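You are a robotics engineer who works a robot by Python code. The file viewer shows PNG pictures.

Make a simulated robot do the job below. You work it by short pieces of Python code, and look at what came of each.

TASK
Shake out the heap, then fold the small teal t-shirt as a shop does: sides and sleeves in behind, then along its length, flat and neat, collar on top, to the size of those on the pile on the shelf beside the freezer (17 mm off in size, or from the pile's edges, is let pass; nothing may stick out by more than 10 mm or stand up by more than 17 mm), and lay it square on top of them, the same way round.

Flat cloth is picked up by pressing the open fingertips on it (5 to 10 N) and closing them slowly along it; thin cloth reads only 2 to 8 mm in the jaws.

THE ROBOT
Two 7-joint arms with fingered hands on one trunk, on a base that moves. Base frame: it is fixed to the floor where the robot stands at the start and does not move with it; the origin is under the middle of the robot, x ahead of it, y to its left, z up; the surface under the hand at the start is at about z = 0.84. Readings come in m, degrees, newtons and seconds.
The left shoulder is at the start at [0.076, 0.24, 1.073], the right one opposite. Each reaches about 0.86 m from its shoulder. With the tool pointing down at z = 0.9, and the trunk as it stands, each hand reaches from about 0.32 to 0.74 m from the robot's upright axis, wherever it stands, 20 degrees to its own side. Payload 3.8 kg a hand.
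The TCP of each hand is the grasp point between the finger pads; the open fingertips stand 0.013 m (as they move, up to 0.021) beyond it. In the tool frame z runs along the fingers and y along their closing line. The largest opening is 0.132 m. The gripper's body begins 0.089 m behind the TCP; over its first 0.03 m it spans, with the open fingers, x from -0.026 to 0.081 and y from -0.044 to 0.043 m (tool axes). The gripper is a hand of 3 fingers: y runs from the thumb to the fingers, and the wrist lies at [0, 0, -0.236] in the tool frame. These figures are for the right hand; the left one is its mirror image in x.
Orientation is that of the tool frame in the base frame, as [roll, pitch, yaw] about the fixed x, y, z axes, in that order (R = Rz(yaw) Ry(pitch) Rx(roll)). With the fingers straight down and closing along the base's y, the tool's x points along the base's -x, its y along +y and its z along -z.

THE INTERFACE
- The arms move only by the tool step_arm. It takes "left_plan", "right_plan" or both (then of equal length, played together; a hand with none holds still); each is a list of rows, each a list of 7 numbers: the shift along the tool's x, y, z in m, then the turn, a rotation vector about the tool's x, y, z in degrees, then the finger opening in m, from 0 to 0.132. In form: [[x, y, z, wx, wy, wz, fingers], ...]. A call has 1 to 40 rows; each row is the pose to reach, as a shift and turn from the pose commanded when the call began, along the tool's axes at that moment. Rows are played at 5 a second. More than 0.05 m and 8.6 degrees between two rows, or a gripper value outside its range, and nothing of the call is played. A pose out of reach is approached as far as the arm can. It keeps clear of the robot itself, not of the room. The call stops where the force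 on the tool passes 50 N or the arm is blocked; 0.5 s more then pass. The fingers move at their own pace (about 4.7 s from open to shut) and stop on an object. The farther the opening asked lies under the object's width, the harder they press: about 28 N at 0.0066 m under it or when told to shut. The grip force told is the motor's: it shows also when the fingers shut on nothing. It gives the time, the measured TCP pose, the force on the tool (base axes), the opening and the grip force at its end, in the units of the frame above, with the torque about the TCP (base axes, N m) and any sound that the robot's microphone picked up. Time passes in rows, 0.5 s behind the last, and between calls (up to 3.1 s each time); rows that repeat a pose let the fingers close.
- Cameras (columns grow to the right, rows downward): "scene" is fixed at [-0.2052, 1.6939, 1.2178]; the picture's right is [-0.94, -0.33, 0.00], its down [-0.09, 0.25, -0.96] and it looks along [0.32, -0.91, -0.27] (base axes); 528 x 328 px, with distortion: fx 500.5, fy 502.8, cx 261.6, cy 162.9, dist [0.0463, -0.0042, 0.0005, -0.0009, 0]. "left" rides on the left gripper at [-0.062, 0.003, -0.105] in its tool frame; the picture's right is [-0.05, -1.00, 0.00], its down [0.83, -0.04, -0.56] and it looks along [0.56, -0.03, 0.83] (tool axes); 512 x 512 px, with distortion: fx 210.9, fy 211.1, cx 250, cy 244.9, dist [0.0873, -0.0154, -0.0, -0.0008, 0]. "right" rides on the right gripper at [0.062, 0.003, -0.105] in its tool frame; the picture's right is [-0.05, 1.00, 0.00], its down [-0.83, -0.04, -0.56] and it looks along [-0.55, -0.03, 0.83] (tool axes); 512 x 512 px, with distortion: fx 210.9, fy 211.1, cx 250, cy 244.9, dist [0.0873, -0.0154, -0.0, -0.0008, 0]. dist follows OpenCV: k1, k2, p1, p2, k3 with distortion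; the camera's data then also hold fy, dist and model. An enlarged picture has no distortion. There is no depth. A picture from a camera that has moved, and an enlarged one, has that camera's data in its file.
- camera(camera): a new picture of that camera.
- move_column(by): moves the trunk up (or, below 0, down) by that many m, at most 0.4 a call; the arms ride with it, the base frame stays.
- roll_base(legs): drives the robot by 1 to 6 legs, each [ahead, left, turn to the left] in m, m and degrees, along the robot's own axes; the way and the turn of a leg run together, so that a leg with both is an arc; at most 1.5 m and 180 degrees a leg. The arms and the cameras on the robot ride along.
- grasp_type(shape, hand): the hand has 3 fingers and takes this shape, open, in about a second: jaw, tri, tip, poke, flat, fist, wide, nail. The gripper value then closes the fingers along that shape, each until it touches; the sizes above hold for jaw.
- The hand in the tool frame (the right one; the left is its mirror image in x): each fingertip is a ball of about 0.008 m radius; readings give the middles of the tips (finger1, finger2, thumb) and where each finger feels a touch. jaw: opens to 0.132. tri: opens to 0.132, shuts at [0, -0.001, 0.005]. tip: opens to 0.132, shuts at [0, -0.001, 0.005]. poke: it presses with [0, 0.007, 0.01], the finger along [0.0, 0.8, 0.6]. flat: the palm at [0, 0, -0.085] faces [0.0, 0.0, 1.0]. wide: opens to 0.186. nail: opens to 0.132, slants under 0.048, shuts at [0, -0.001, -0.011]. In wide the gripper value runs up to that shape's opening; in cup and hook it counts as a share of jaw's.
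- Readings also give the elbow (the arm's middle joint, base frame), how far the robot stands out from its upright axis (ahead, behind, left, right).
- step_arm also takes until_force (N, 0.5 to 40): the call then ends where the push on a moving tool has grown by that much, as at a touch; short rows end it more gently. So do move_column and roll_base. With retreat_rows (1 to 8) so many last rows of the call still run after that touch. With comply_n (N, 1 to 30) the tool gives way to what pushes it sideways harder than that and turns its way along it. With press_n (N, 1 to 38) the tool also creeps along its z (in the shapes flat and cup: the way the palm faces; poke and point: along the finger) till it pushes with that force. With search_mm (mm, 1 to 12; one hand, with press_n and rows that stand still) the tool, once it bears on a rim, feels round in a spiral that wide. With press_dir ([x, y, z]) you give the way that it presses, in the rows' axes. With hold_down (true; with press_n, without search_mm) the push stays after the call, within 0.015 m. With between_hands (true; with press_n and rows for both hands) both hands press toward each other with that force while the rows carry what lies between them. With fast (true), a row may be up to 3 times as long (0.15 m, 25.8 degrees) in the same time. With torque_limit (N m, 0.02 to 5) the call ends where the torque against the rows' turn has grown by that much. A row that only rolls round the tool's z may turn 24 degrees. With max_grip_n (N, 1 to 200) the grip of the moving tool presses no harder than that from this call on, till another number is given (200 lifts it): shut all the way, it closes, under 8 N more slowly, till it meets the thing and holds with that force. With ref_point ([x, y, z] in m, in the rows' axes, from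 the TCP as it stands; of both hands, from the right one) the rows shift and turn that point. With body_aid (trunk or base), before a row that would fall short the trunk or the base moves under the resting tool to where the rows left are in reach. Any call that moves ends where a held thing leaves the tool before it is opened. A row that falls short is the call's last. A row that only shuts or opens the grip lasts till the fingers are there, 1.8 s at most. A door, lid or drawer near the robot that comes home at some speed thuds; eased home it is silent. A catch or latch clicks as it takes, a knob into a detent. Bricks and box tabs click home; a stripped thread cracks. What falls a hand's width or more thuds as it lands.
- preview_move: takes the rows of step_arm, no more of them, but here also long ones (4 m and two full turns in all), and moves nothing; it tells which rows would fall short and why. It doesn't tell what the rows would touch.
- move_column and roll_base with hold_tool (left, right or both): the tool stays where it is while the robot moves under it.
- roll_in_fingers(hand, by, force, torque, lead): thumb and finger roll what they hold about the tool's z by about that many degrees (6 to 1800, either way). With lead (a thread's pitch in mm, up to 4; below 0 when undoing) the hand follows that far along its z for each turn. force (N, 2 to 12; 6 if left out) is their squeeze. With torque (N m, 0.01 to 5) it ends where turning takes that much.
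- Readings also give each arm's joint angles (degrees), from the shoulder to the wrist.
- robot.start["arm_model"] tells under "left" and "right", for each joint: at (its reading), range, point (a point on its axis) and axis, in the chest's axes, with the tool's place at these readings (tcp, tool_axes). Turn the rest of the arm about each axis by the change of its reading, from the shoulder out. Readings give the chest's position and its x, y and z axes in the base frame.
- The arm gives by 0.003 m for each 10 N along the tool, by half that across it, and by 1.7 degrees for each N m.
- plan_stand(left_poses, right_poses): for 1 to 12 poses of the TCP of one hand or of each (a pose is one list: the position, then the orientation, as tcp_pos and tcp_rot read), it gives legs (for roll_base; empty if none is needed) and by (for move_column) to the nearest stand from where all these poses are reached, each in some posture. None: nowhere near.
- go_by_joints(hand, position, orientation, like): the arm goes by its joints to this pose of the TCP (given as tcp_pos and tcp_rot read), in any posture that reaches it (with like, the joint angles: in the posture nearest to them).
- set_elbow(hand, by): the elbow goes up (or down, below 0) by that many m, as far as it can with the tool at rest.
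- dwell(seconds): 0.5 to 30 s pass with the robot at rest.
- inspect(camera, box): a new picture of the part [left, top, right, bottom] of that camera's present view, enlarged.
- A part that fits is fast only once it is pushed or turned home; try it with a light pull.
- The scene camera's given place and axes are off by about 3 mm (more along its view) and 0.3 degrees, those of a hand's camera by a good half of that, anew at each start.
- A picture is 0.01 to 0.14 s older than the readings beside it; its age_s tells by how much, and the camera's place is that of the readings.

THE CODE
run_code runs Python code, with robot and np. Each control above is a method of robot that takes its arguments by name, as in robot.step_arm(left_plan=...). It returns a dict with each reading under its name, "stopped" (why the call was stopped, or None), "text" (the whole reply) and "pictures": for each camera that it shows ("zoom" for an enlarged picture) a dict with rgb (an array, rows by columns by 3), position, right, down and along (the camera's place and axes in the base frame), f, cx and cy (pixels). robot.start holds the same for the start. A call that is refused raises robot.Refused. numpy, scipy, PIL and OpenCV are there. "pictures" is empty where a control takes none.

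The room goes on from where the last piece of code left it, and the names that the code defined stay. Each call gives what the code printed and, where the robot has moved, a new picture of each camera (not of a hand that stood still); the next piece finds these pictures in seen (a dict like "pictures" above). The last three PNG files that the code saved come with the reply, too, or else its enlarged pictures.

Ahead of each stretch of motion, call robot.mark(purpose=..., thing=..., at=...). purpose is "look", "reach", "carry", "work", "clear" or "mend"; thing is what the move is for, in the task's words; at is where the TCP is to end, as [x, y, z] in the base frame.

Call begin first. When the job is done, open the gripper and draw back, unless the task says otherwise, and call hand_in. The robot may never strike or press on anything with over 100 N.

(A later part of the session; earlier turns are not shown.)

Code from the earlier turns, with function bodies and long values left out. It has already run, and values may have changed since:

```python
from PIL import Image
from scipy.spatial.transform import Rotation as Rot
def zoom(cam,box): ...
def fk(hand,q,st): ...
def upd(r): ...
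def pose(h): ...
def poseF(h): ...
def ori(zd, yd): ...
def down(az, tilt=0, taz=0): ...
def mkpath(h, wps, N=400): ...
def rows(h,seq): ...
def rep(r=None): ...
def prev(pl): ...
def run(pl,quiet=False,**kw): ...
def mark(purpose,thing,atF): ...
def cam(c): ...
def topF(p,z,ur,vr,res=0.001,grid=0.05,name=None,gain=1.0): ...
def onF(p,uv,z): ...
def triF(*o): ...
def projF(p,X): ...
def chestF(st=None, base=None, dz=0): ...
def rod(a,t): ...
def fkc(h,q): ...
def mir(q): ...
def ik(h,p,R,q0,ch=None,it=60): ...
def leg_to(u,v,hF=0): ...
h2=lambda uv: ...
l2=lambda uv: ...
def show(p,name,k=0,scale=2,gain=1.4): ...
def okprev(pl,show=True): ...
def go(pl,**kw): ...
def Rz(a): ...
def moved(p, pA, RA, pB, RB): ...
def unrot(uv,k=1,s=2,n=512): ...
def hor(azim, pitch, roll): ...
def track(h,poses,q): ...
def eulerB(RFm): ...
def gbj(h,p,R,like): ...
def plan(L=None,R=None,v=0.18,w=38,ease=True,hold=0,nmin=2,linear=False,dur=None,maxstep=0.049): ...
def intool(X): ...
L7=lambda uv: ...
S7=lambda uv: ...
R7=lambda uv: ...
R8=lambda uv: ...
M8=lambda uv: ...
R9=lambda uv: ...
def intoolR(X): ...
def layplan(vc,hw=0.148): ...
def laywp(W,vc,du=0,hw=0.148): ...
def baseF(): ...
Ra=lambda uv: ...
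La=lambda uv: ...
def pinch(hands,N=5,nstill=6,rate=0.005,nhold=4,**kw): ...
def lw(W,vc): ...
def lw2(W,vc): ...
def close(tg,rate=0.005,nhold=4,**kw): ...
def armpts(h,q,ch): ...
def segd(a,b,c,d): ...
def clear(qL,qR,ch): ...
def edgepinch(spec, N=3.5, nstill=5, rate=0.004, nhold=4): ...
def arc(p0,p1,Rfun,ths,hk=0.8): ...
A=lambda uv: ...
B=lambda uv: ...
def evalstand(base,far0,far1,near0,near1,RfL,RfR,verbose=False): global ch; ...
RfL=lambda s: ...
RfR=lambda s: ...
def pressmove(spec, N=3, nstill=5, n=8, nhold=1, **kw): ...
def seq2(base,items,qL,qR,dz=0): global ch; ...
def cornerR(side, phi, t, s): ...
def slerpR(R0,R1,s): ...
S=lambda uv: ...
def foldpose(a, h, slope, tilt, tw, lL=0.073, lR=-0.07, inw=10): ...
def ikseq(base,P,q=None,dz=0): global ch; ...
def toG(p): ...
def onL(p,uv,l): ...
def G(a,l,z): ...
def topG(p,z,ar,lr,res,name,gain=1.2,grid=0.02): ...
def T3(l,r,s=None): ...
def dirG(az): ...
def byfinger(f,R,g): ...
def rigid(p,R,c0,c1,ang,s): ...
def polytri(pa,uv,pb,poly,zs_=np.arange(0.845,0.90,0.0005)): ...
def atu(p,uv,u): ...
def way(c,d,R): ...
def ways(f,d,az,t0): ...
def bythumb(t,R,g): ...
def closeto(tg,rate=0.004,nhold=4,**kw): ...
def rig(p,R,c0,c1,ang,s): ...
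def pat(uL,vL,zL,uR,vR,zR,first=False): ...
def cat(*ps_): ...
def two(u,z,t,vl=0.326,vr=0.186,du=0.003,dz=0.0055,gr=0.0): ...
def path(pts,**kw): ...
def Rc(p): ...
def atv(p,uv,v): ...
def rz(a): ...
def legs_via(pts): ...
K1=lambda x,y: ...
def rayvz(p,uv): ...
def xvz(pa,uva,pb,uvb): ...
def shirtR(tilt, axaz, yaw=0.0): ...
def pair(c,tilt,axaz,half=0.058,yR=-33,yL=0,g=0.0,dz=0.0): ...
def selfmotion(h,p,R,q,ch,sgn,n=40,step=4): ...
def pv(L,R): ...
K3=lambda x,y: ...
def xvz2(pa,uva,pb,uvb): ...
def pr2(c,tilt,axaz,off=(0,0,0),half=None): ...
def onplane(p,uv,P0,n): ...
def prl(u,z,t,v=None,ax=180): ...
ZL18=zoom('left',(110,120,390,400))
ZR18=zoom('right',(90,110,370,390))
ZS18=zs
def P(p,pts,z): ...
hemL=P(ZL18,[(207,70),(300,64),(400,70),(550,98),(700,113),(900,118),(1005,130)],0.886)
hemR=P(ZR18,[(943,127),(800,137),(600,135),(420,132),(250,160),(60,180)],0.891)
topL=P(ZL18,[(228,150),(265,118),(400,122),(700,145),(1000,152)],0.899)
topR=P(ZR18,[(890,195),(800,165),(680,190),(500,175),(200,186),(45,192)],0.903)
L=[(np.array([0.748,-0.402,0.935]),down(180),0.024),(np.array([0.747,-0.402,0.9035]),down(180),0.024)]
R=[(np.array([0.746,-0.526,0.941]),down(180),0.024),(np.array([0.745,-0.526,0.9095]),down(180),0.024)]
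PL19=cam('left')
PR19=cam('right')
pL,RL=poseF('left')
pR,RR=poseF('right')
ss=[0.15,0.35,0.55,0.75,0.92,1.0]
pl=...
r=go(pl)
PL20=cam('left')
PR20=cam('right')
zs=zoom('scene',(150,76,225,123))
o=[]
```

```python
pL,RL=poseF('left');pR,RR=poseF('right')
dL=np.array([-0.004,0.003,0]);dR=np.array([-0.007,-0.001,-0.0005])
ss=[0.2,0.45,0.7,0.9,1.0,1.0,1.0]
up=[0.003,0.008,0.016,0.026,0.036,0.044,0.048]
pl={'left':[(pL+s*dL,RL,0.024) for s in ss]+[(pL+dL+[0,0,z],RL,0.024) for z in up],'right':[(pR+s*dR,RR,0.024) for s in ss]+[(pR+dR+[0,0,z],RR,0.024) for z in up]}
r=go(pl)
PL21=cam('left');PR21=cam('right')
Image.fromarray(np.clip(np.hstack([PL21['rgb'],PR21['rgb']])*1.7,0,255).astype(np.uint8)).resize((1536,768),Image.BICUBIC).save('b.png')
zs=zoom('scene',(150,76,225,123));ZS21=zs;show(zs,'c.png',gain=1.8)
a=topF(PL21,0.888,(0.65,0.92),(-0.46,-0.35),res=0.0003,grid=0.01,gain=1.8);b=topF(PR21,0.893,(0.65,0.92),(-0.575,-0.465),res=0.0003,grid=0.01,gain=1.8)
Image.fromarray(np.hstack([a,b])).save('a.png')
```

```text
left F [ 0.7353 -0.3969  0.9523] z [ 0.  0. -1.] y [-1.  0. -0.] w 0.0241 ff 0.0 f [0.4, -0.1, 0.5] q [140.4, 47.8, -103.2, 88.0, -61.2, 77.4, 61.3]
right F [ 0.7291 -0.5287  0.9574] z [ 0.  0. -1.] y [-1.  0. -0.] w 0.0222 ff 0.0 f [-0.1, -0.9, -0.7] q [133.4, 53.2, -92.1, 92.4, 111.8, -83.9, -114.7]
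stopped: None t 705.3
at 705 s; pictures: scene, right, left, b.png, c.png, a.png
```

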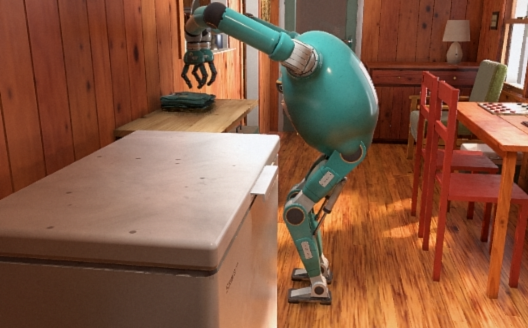

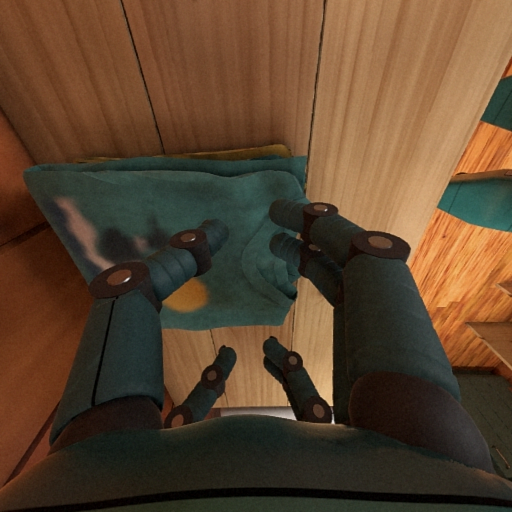

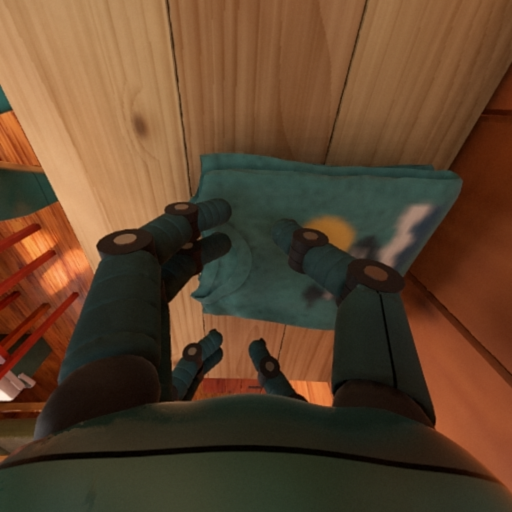

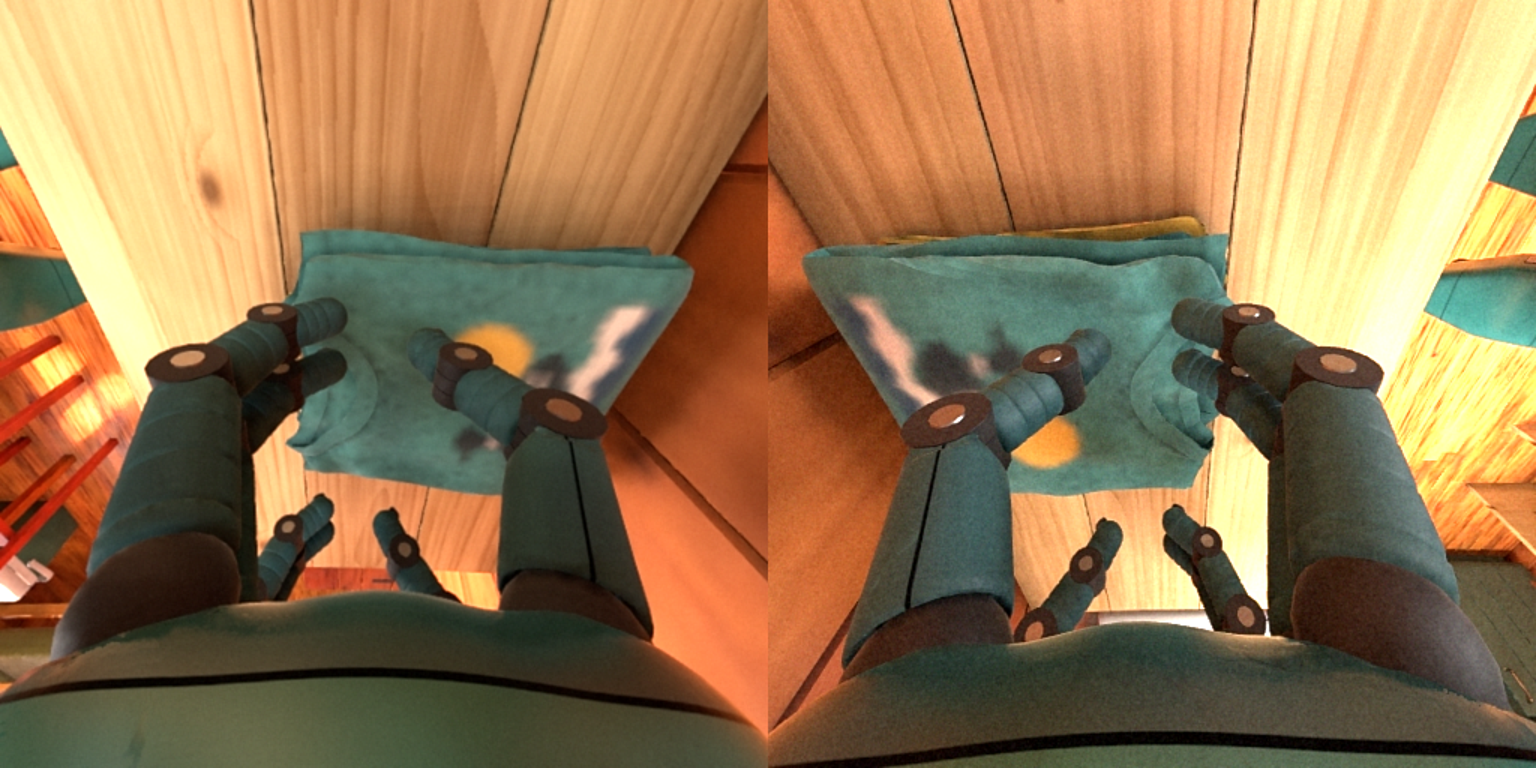

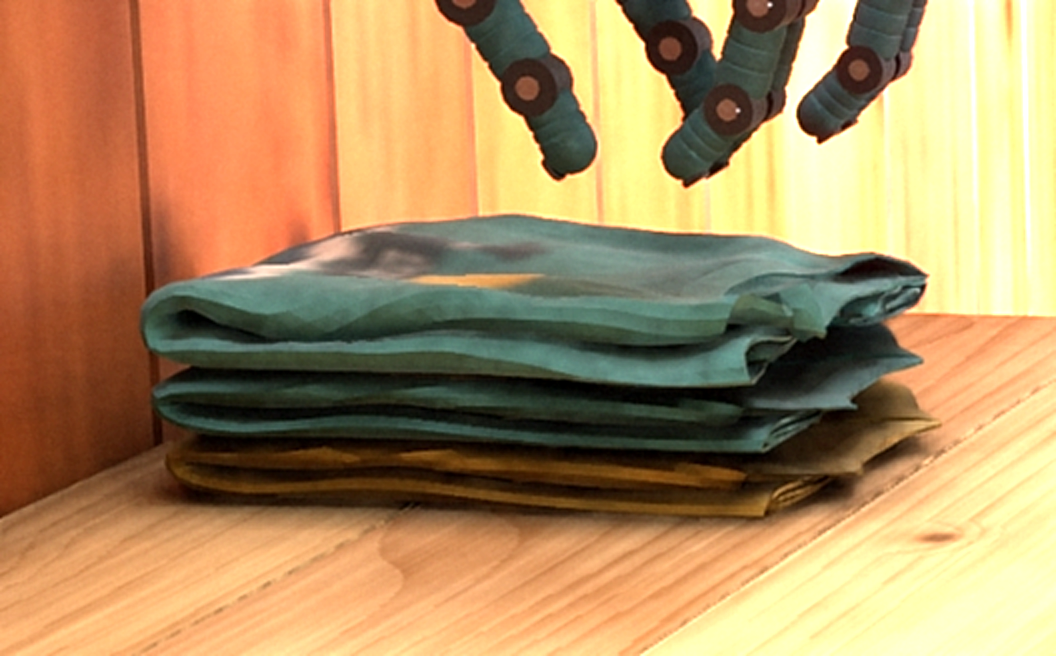

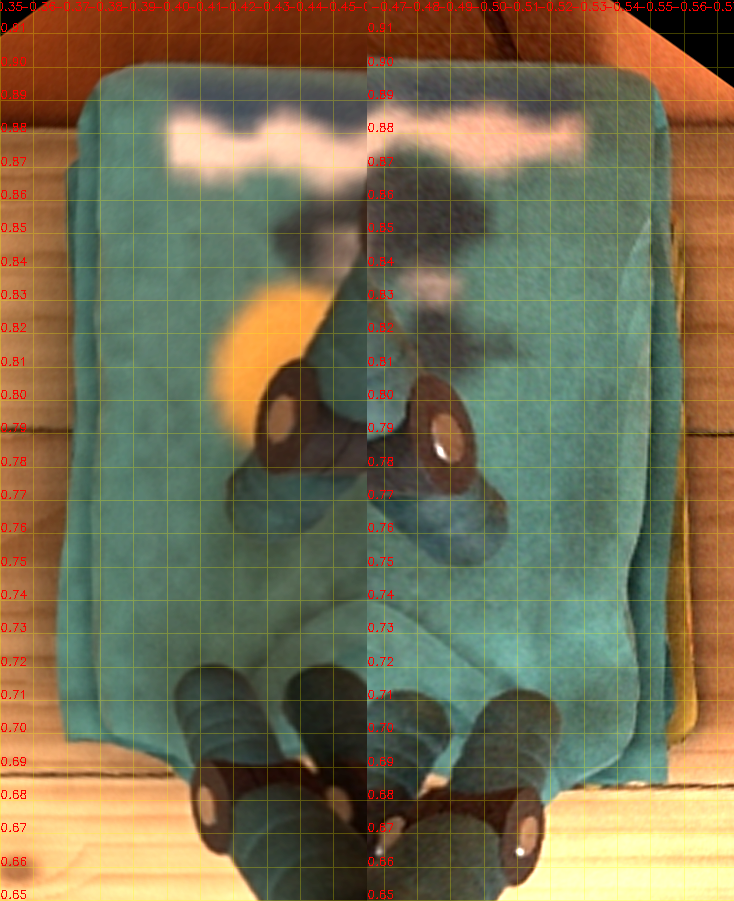

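```python
def sidepose(h,f,t,lean,out=0.0,up=0.0):
    # inner finger centre f and thumb centre t (u,v,z); hand leans outward by lean deg about that line
    f=np.array(f,float);t=np.array(t,float);sg=1 if h=='left' else -1
    d=t-f;D=np.linalg.norm(d);sep=np.sqrt(D**2-0.012**2);g=sep-0.017
    yaw=np.degrees(np.arctan2(d[1],d[0]))-sg*np.degrees(np.arctan2(0.012,sep))
    R=Rot.from_rotvec(d/D*np.radians(-sg*lean)).as_matrix()@down(180+yaw)
    p,R,g=bythumb(t+[0,sg*out,up],R,g)
    return p,R,g
fL,tL=(0.728,-0.3675,0.886),(0.855,-0.363,0.886)
fR,tR=(0.775,-0.5575,0.8905),(0.832,-0.556,0.8905)
for h,f,t in(('left',fL,tL),('right',fR,tR)):
    p,R,g=sidepose(h,f,t,14);print(p,R[:,2].round(2),g,[(p+R@np.array([x,g/2+0.0085,0.005])).round(4) for x in(0.012,-0.012)])
L=[sidepose('left',fL,tL,8,0.012,0.05),sidepose('left',fL,tL,14,0.016,0.02),sidepose('left',fL,tL,14,0.013,0.0)]
R=[sidepose('right',fR,tR,8,0.010,0.05),sidepose('right',fR,tR,14,0.015,0.02),sidepose('right',fR,tR,14,0.012,0.0)]
L[0]=(L[0][0],L[0][1],0.085)
pl=plan(L=L,R=R,v=[0.1,0.06,0.04])
mark('work','folded t-shirt (square its sides to the pile)',[0.79,-0.464,0.893])
r=go(pl)
print(r.get('left_touch'),r.get('right_touch'))
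PL22=cam('left');PR22=cam('right')
show(PL22,'a.png',gain=1.8);show(PR22,'b.png',gain=1.7)
zs=zoom('scene',(150,76,225,123));show(zs,'c.png',gain=1.8)
```

```text
[ 0.7918 -0.3584  0.8886] [ 0.01 -0.24 -0.97] 0.10951185715181007 [array([ 0.728 , -0.3677,  0.8852]), array([ 0.7295, -0.3444,  0.8794])]
[ 0.8049 -0.5634  0.8932] [-0.01  0.24 -0.97] 0.03874271252818608 [array([ 0.7806, -0.5799,  0.884 ]), array([ 0.775 , -0.5573,  0.8897])]
left F [ 0.7921 -0.3452  0.8878] z [ 0.   -0.24 -0.97] y [-1.    0.06 -0.02] w 0.1099 ff 0.0 f [-0.2, -0.2, 0.5] q [126.4, 56.5, -100.6, 82.4, -60.3, 66.0, 40.9]
right F [ 0.804  -0.5755  0.8923] z [-0.01  0.24 -0.97] y [-0.97 -0.23 -0.05] w 0.0359 ff 0.1 f [0.1, -0.9, 0.2] q [117.8, 58.0, -86.6, 79.6, 112.1, -74.4, -148.5]
stopped: None t 709.6
None None
at 710 s; pictures: scene, right, left, a.png, b.png, c.png
```

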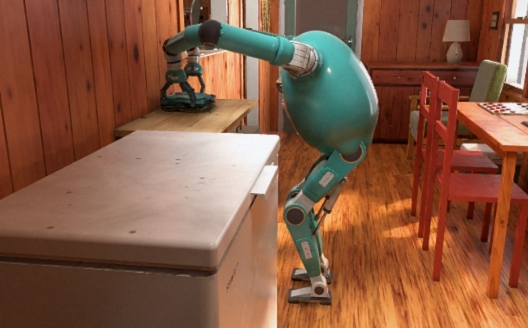

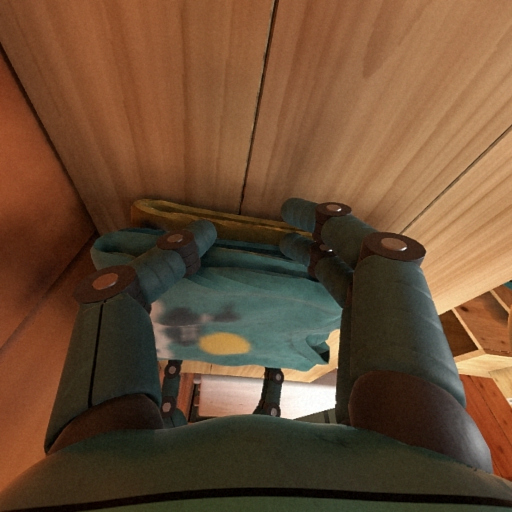

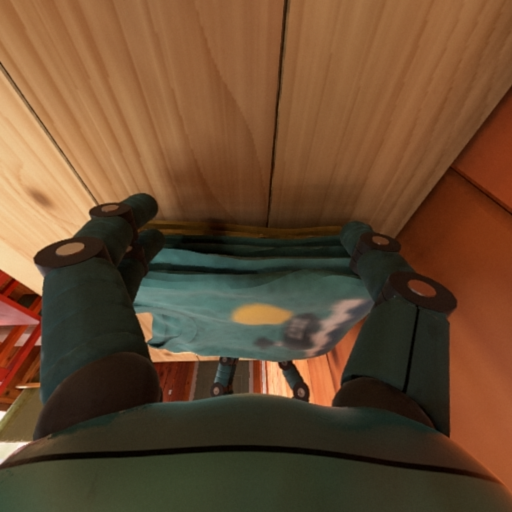

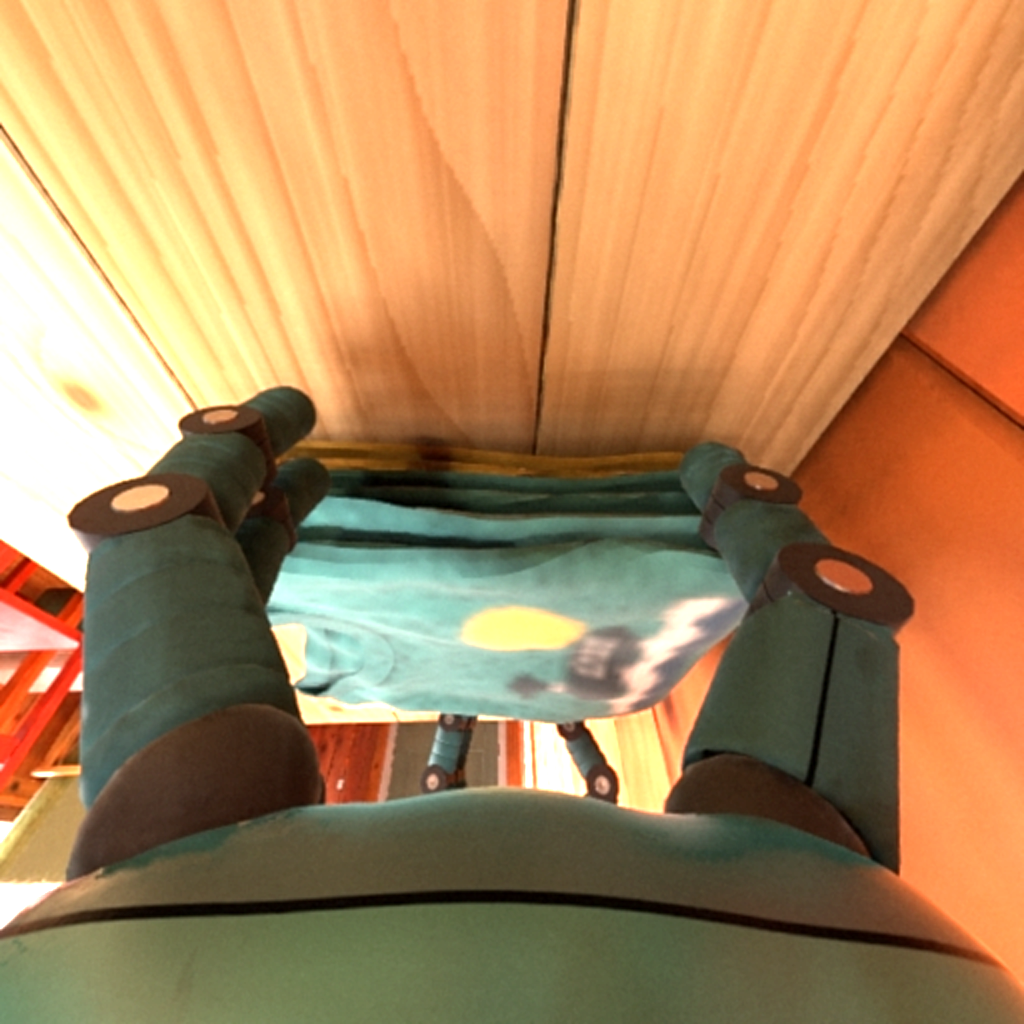

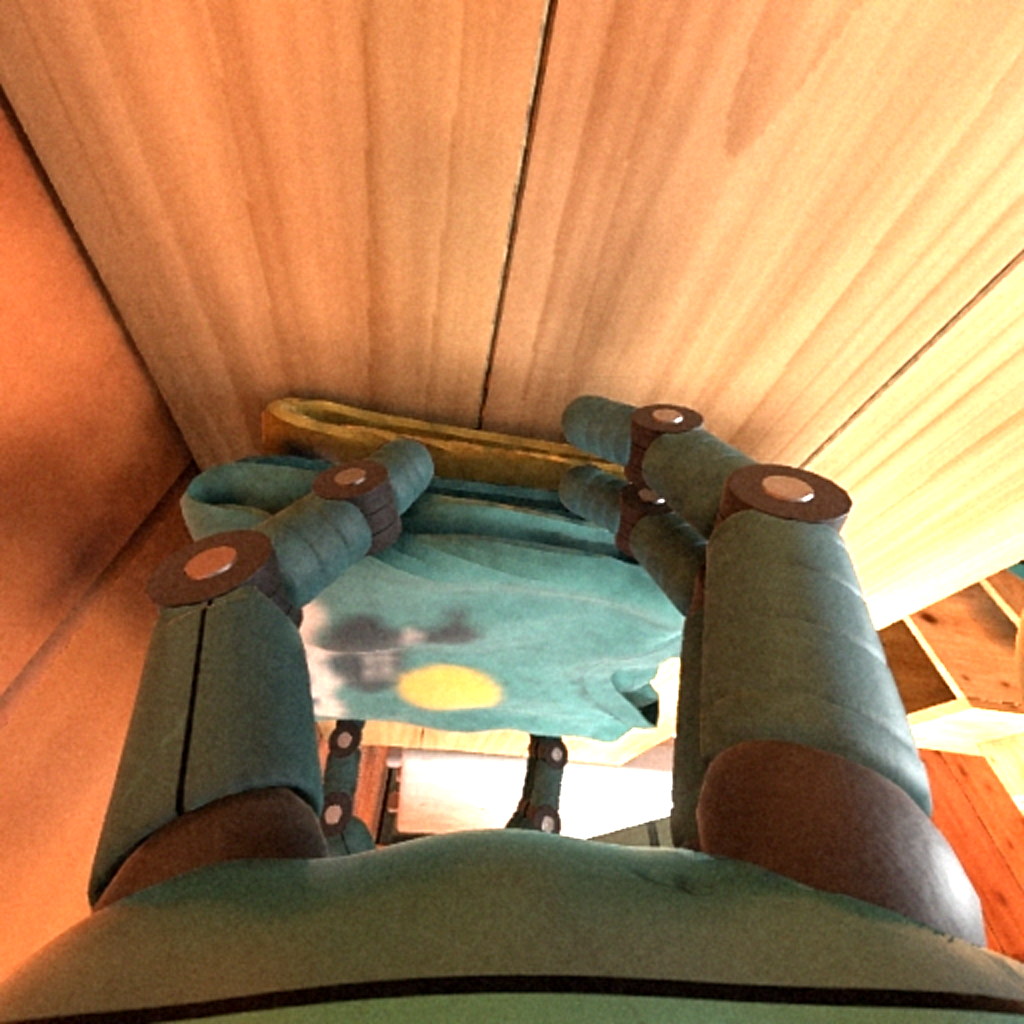

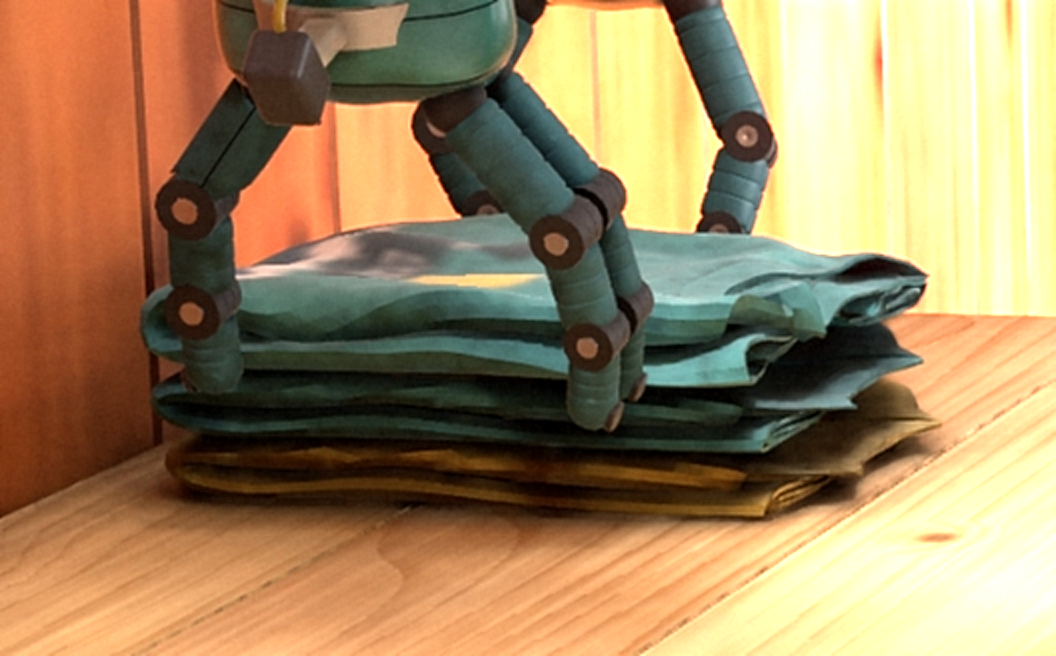

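```python
L=[sidepose('left',fL,tL,14,0.0,0.0015)];R=[sidepose('right',fR,tR,14,0.0,0.001)]
pl=plan(L=L,R=R,v=0.012,hold=2)
r=go(pl)
print(r.get('left_touch'),r.get('right_touch'),r.get('left_mean force'),r.get('right_mean force'))
PL23=cam('left');PR23=cam('right')
show(PL23,'a.png',gain=1.8);show(PR23,'b.png',gain=1.7)
zs=zoom('scene',(150,76,225,123));show(zs,'c.png',gain=1.8)
```

```text
left F [ 0.7916 -0.3582  0.8906] z [ 0.01 -0.24 -0.97] y [-1.    0.06 -0.02] w 0.1099 ff 0.0 f [-0.2, 0.0, 0.9] q [126.7, 55.0, -100.5, 82.4, -60.7, 65.4, 42.5]
right F [ 0.8051 -0.5632  0.894 ] z [-0.01  0.24 -0.97] y [-0.97 -0.23 -0.05] w 0.037 ff 0.0 f [0.0, -1.3, 0.1] q [118.6, 56.2, -87.6, 78.6, 112.7, -73.9, -147.9]
stopped: None t 711.7
None None [-0.14, -0.13, 0.92] [0.14, -1.51, 0.23]
at 712 s; pictures: scene, right, left, a.png, b.png, c.png
```

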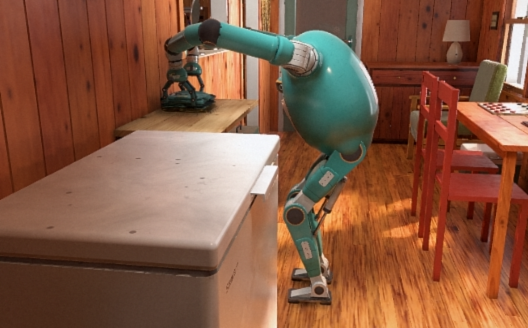

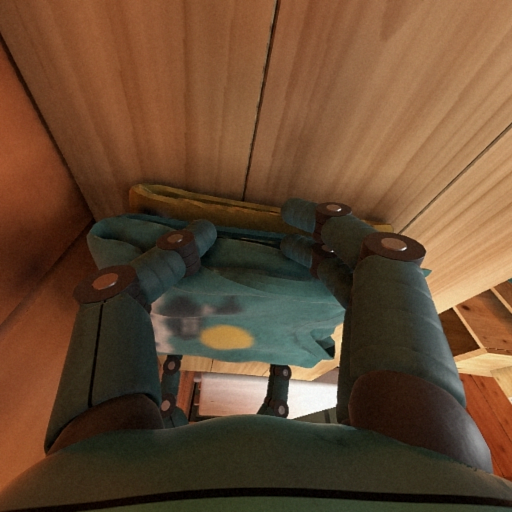

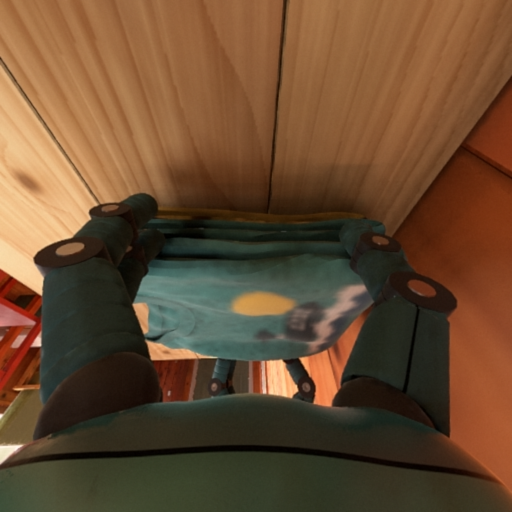

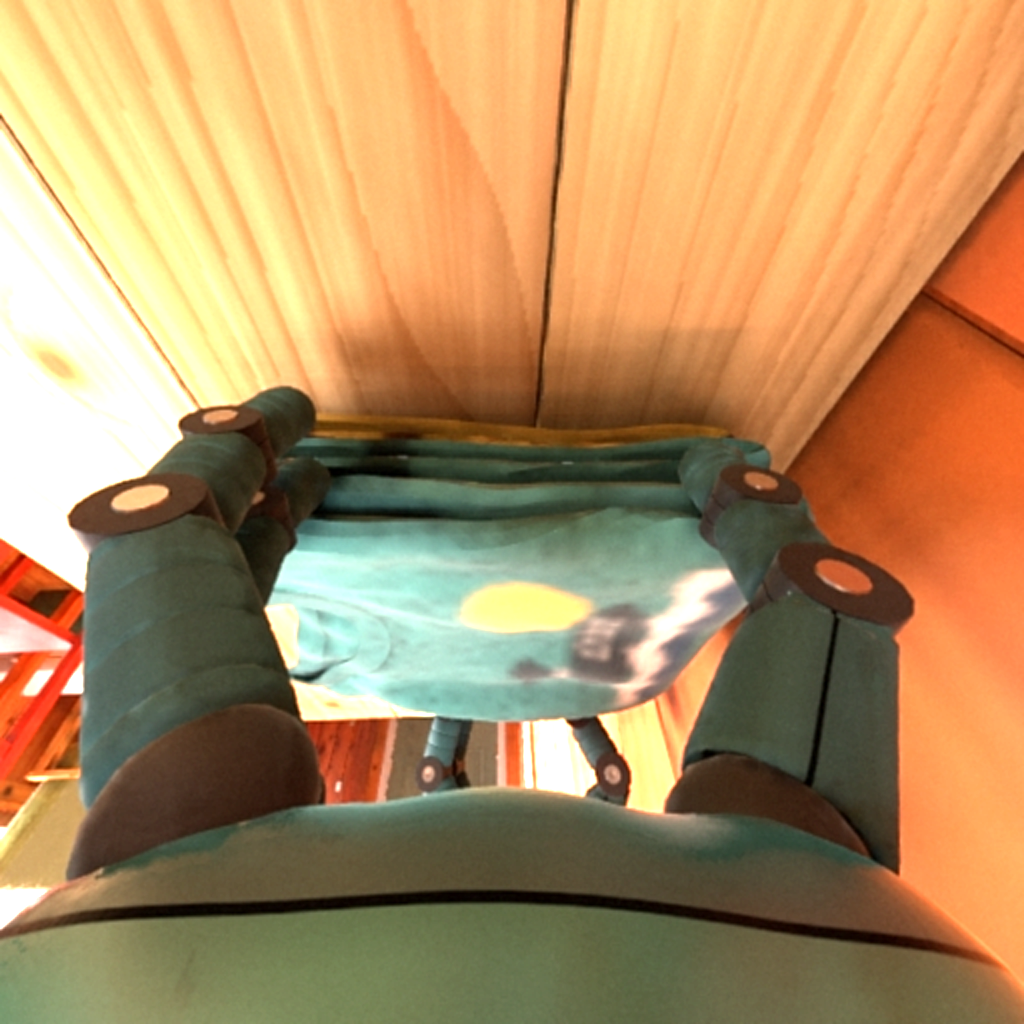

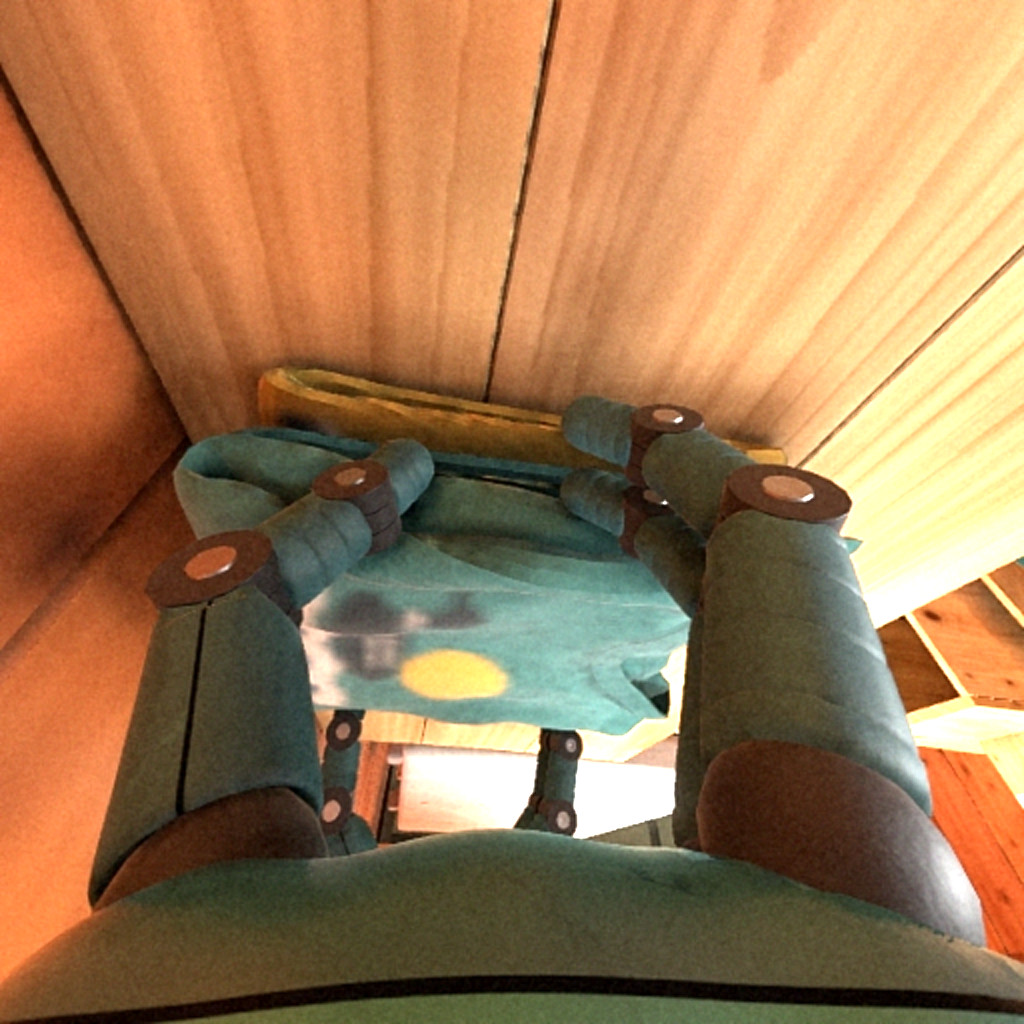

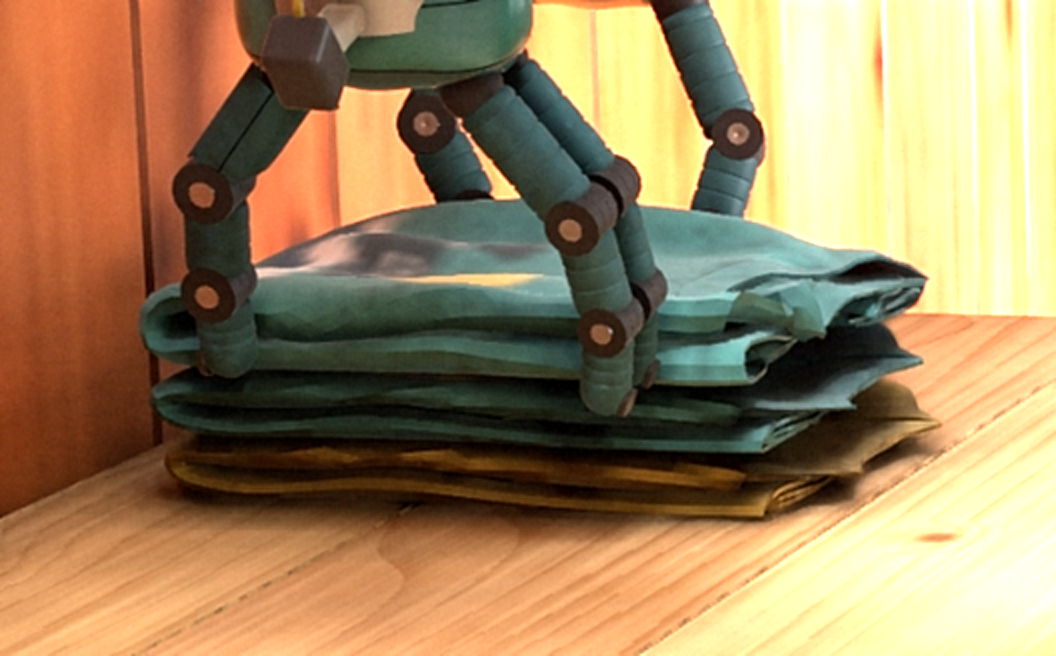

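```python
mark('clear','folded t-shirt',[0.77,-0.464,0.99])
L=[sidepose('left',fL,tL,14,0.012,0.004),sidepose('left',fL,tL,10,0.012,0.045),(np.array([0.772,-0.402,0.985]),down(180),0.09)]
R=[sidepose('right',fR,tR,14,0.012,0.004),sidepose('right',fR,tR,10,0.012,0.045),(np.array([0.772,-0.526,0.99]),down(180),0.075)]
pl=plan(L=L,R=R,v=[0.025,0.08,0.1])
r=go(pl)
PL24=cam('left');PR24=cam('right')
ZL24=zoom('left',(120,120,410,410));ZR24=zoom('right',(85,110,375,400))
a=topF(ZL24,0.886,(0.65,0.92),(-0.46,-0.35),res=0.0003,grid=0.01,gain=1.8);b=topF(ZR24,0.891,(0.65,0.92),(-0.575,-0.465),res=0.0003,grid=0.01,gain=1.8)
Image.fromarray(np.hstack([a,b])).save('a.png')
Image.fromarray(np.clip(np.hstack([ZL24['rgb'],ZR24['rgb']])*1.8,0,255).astype(np.uint8)).resize((2048,1024),Image.BICUBIC).save('b.png')
zs=zoom('scene',(150,76,225,123));ZS24=zs;show(zs,'c.png',gain=1.8)
```

```text
left F [ 0.7722 -0.4027  0.985 ] z [ 0.01 -0.   -1.  ] y [-1.   -0.01 -0.01] w 0.0888 ff 0.1 f [0.4, -0.6, 0.6] q [140.6, 43.5, -102.1, 75.0, -59.0, 82.8, 54.4]
right F [ 0.7723 -0.526   0.9902] z [ 0.  0. -1.] y [-1.   -0.01 -0.  ] w 0.0755 ff 0.0 f [0.4, -1.4, -0.3] q [134.1, 48.3, -90.8, 77.6, 113.0, -89.4, -123.6]
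stopped: None t 715.1
at 715 s; pictures: scene, right, left, a.png, c.png
```

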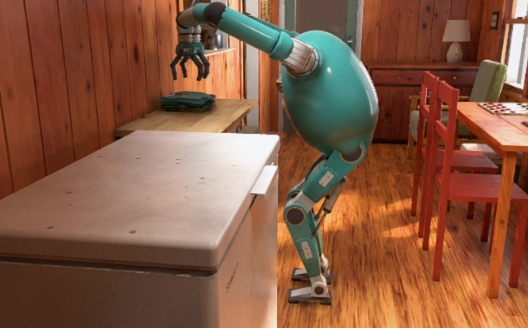

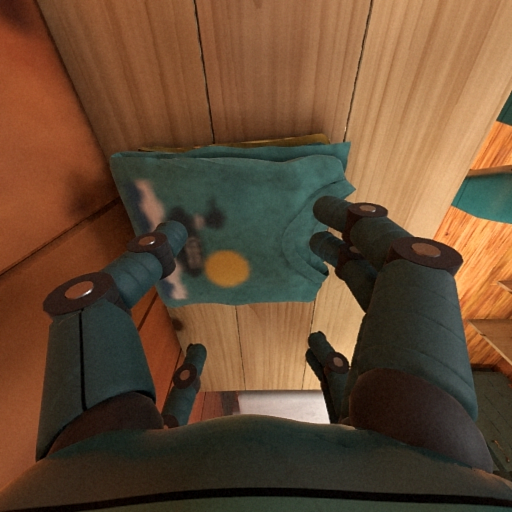

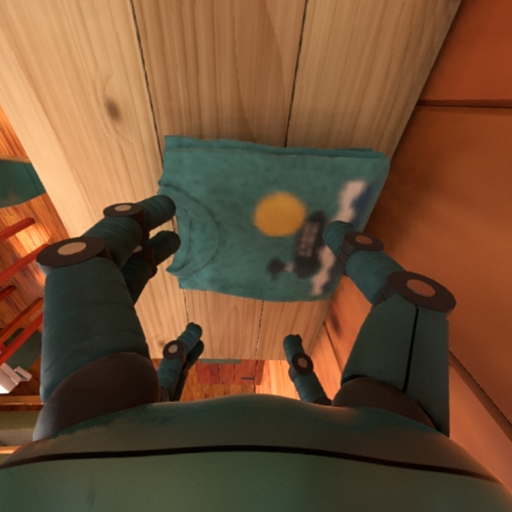

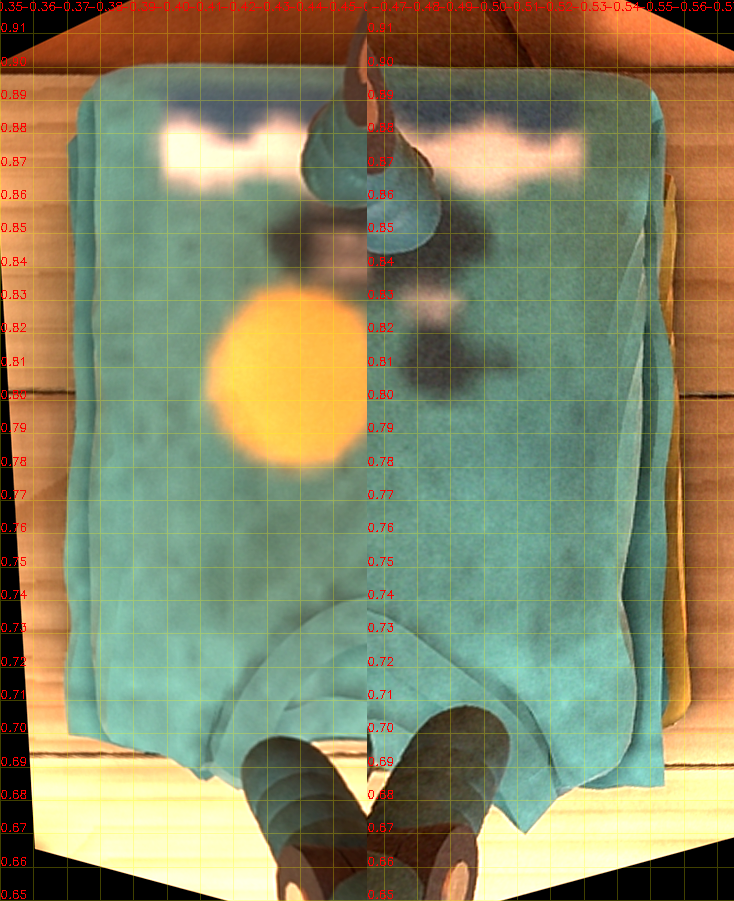

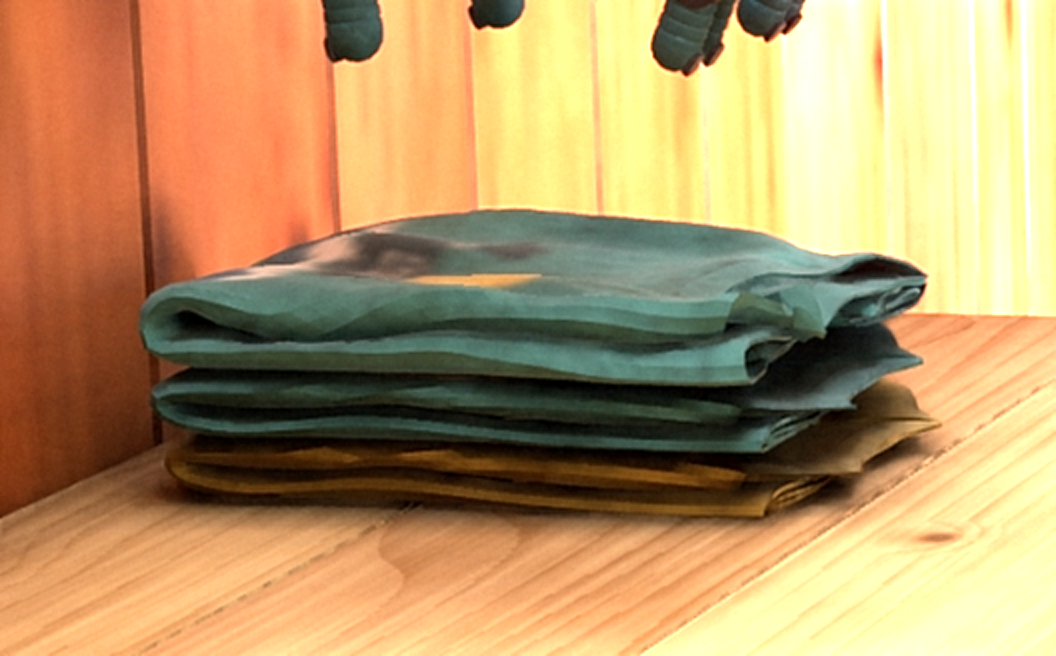

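```python
from scipy.ndimage import gaussian_filter as gf
def multi(camn,boxes):
    return [zoom(camn,b) for b in boxes]
AL=[zoom('left',(150,125,400,375)) for _ in range(4)];AR=[zoom('right',(100,110,360,370)) for _ in range(4)]
def avg(A):
    p=dict(A[0]);p['rgb']=np.mean([a['rgb'].astype(np.float32) for a in A],0);return p
al,ar=avg(AL),avg(AR)
ur,vr=(0.66,0.91),(-0.57,-0.36)
def tv(p,z,du=0,dv=0):
    im=topF(p,z,(ur[0]+du,ur[1]+du),(vr[0]+dv,vr[1]+dv),res=0.001,grid=0)[:249,:209]
    g=np.log(im[...,1].astype(float)+3);return gf(g,1.2)-gf(g,5)
def sweep(du):
    zs_=np.arange(0.885,0.930,0.001);C=[]
    for z in zs_:
        a=tv(al,z);b=tv(ar,z,du,0)
        C.append(gf(a*b,8)/np.sqrt(gf(a*a,8)*gf(b*b,8)+1e-12))
    return zs_,np.array(C)
best=None
for du in (-0.004,-0.003,-0.002,-0.001,0,0.001,0.002):
    zs_,C=sweep(du);sc_=C.max(0)[40:200,40:170].mean();print(du,round(sc_,3))
    if best is None or sc_>best[0]: best=(sc_,du,C)
C=best[2];Z=zs_[C.argmax(0)];Q=C.max(0)
print('v:   ',' '.join('%5.0f'%(1000*(vr[1]-j*0.001)) for j in range(25,190,15)))
for i in range(25,225,15):
    print('%.3f'%(ur[1]-i*0.001),' '.join(('%5.0f'%(1000*Z[i,j]) if Q[i,j]>0.55 else '    .') for j in range(25,190,15)))
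```

```text
code304:11: RuntimeWarning: invalid value encountered in log
  g=np.log(im[...,1].astype(float)+3);return gf(g,1.2)-gf(g,5)
-0.004 nan
-0.003 nan
-0.002 nan
-0.001 nan
0 nan
0.001 nan
0.002 nan
v:     -385  -400  -415  -430  -445  -460  -475  -490  -505  -520  -535
0.885     .     .     .     .     .     .     .     .     .     .     .
0.870     .     .     .     .     .     .     .     .     .     .     .
0.855     .     .     .     .     .     .     .     .     .     .     .
0.840     .     .     .     .     .     .     .     .     .     .     .
0.825     .     .     .     .     .     .     .     .     .     .     .
0.810     .   911   911   903   902   902     .   905     .     .     .
0.795     .   910   908   907   904   903   901   901   907     .     .
0.780     .     .   908   907   906   903   900   900     .     .     .
0.765     .     .   907   907   903   901   900   899   899   901     .
0.750     .     .     .     .     .   901   901   901   900     .     .
0.735     .     .     .     .     .     .     .     .     .     .     .
0.720     .     .     .     .     .     .     .     .     .     .     .
0.705     .     .     .     .     .     .     .     .     .     .     .
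0.690     .     .     .     .     .     .     .     .     .     .     .
at 715 s; pictures: 1181_zoom.png, 1182_zoom.png, 1183_zoom.png
```

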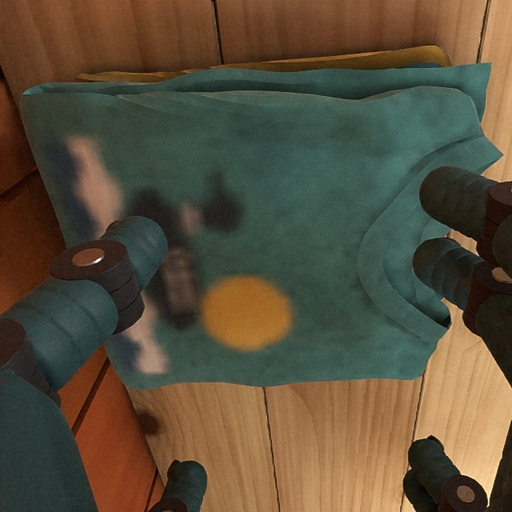

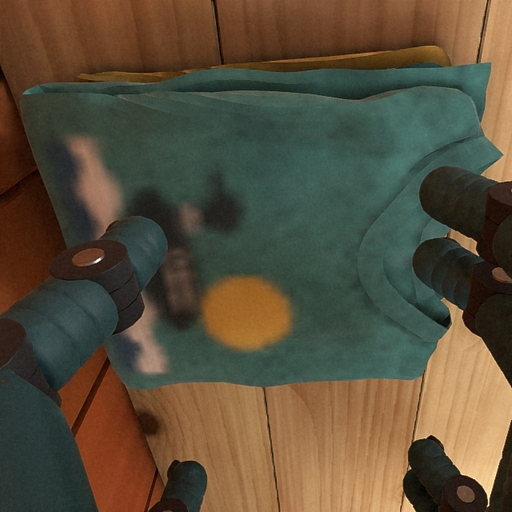

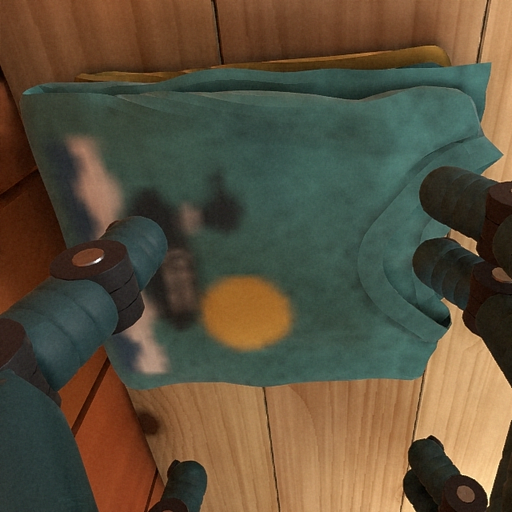

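```python
def tv(p,z,du=0,dv=0):
    im=topF(p,z,(ur[0]+du,ur[1]+du),(vr[0]+dv,vr[1]+dv),res=0.001,grid=0)[:249,:209]
    g=np.log(np.clip(im[...,1].astype(float),0,None)+3);h=gf(g,1.0)-gf(g,4)
    return np.clip(h,-0.03,0.03)
def sweep(du,s=6):
    zs_=np.arange(0.885,0.930,0.001);C=[]
    for z in zs_:
        a=tv(al,z);b=tv(ar,z,du,0)
        C.append(gf(a*b,s)/np.sqrt(gf(a*a,s)*gf(b*b,s)+1e-12))
    return zs_,np.array(C)
best=None
for du in (-0.004,-0.003,-0.002,-0.001,0,0.001):
    zs_,C=sweep(du);sc_=C.max(0)[40:200,40:170].mean();print(du,round(sc_,3))
    if best is None or sc_>best[0]: best=(sc_,du,C)
C=best[2];Z=zs_[C.argmax(0)];Q=C.max(0)
print('v:   ',' '.join('%5.0f'%(1000*(vr[1]-j*0.001)) for j in range(25,190,12)))
for i in range(25,225,12):
    print('%.3f'%(ur[1]-i*0.001),' '.join(('%5.0f'%(1000*Z[i,j]) if Q[i,j]>0.5 else '    .') for j in range(25,190,12)))
for uv in [(500,209),(600,215),(720,227),(380,224)]: print('sil',atv(ZS24,uv,-0.535),atv(ZS24,uv,-0.515))
for uv in [(210,278),(330,280),(600,291),(735,290)]: print('near top',atv(ZS24,uv,-0.392))
print('underside',atv(ZS24,(400,371),-0.375),atv(ZS24,(700,385),-0.372))
show(ZS24,'c.png',gain=1.8)
```

```text
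-0.004 0.58
-0.003 0.599
-0.002 0.603
-0.001 0.606
0 0.608
0.001 0.599
v:     -385  -397  -409  -421  -433  -445  -457  -469  -481  -493  -505  -517  -529  -541
0.885     .     .   890     .     .     .     .     .     .     .     .   886     .     .
0.873   927   930   892     .     .     .     .     .     .   885   885   899     .     .
0.861   913   913   911   907     .     .     .     .     .     .   905   906   906   905
0.849   913   913   910   909     .     .   911     .     .     .   905   905     .     .
0.837   913   913   909   908   906   905   903     .     .   906   905   905   907   907
0.825   912   912   910   908   904   904   903   903   907   906   905   905   907   909
0.813   913   911   910   910   904   903   902   902   904   905   904   904   905   908
0.801     .   910   909   910   904   903   902   902   903   904   904   903   904     .
0.789     .   909   909   910   904   903   902   901   901   902   903   902   903   907
0.777     .     .   908   910   904   903   902   900   900   901   901   901   909   907
0.765     .   907     .   908   889   902   901   901   900   900   899   900     .     .
0.753     .   919   907     .     .     .     .     .     .     .   898   899     .     .
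0.741     .     .     .   899     .     .     .     .   908     .     .     .     .     .
0.729     .     .     .   900     .     .     .     .     .   905   904     .     .     .
0.717     .     .   901   901     .     .     .     .     .     .     .   899     .     .
0.705     .     .     .   900     .     .     .     .     .     .     .     .     .     .
0.693     .     .     .     .     .     .     .     .     .     .     .   886     .     .
sil [ 0.8214 -0.535   0.9166] [ 0.8149 -0.515   0.9193]
sil [ 0.7872 -0.535   0.9153] [ 0.7811 -0.515   0.918 ]
sil [ 0.7464 -0.535   0.9122] [ 0.7407 -0.515   0.9149]
sil [ 0.8629 -0.535   0.9107] [ 0.8561 -0.515   0.9135]
near top [ 0.8704 -0.392   0.9123]
near top [ 0.8313 -0.392   0.9126]
near top [ 0.7443 -0.392   0.9111]
near top [ 0.701  -0.392   0.9124]
underside [ 0.8042 -0.375   0.8873] [ 0.7074 -0.372   0.8858]
at 715 s; pictures: c.png
```

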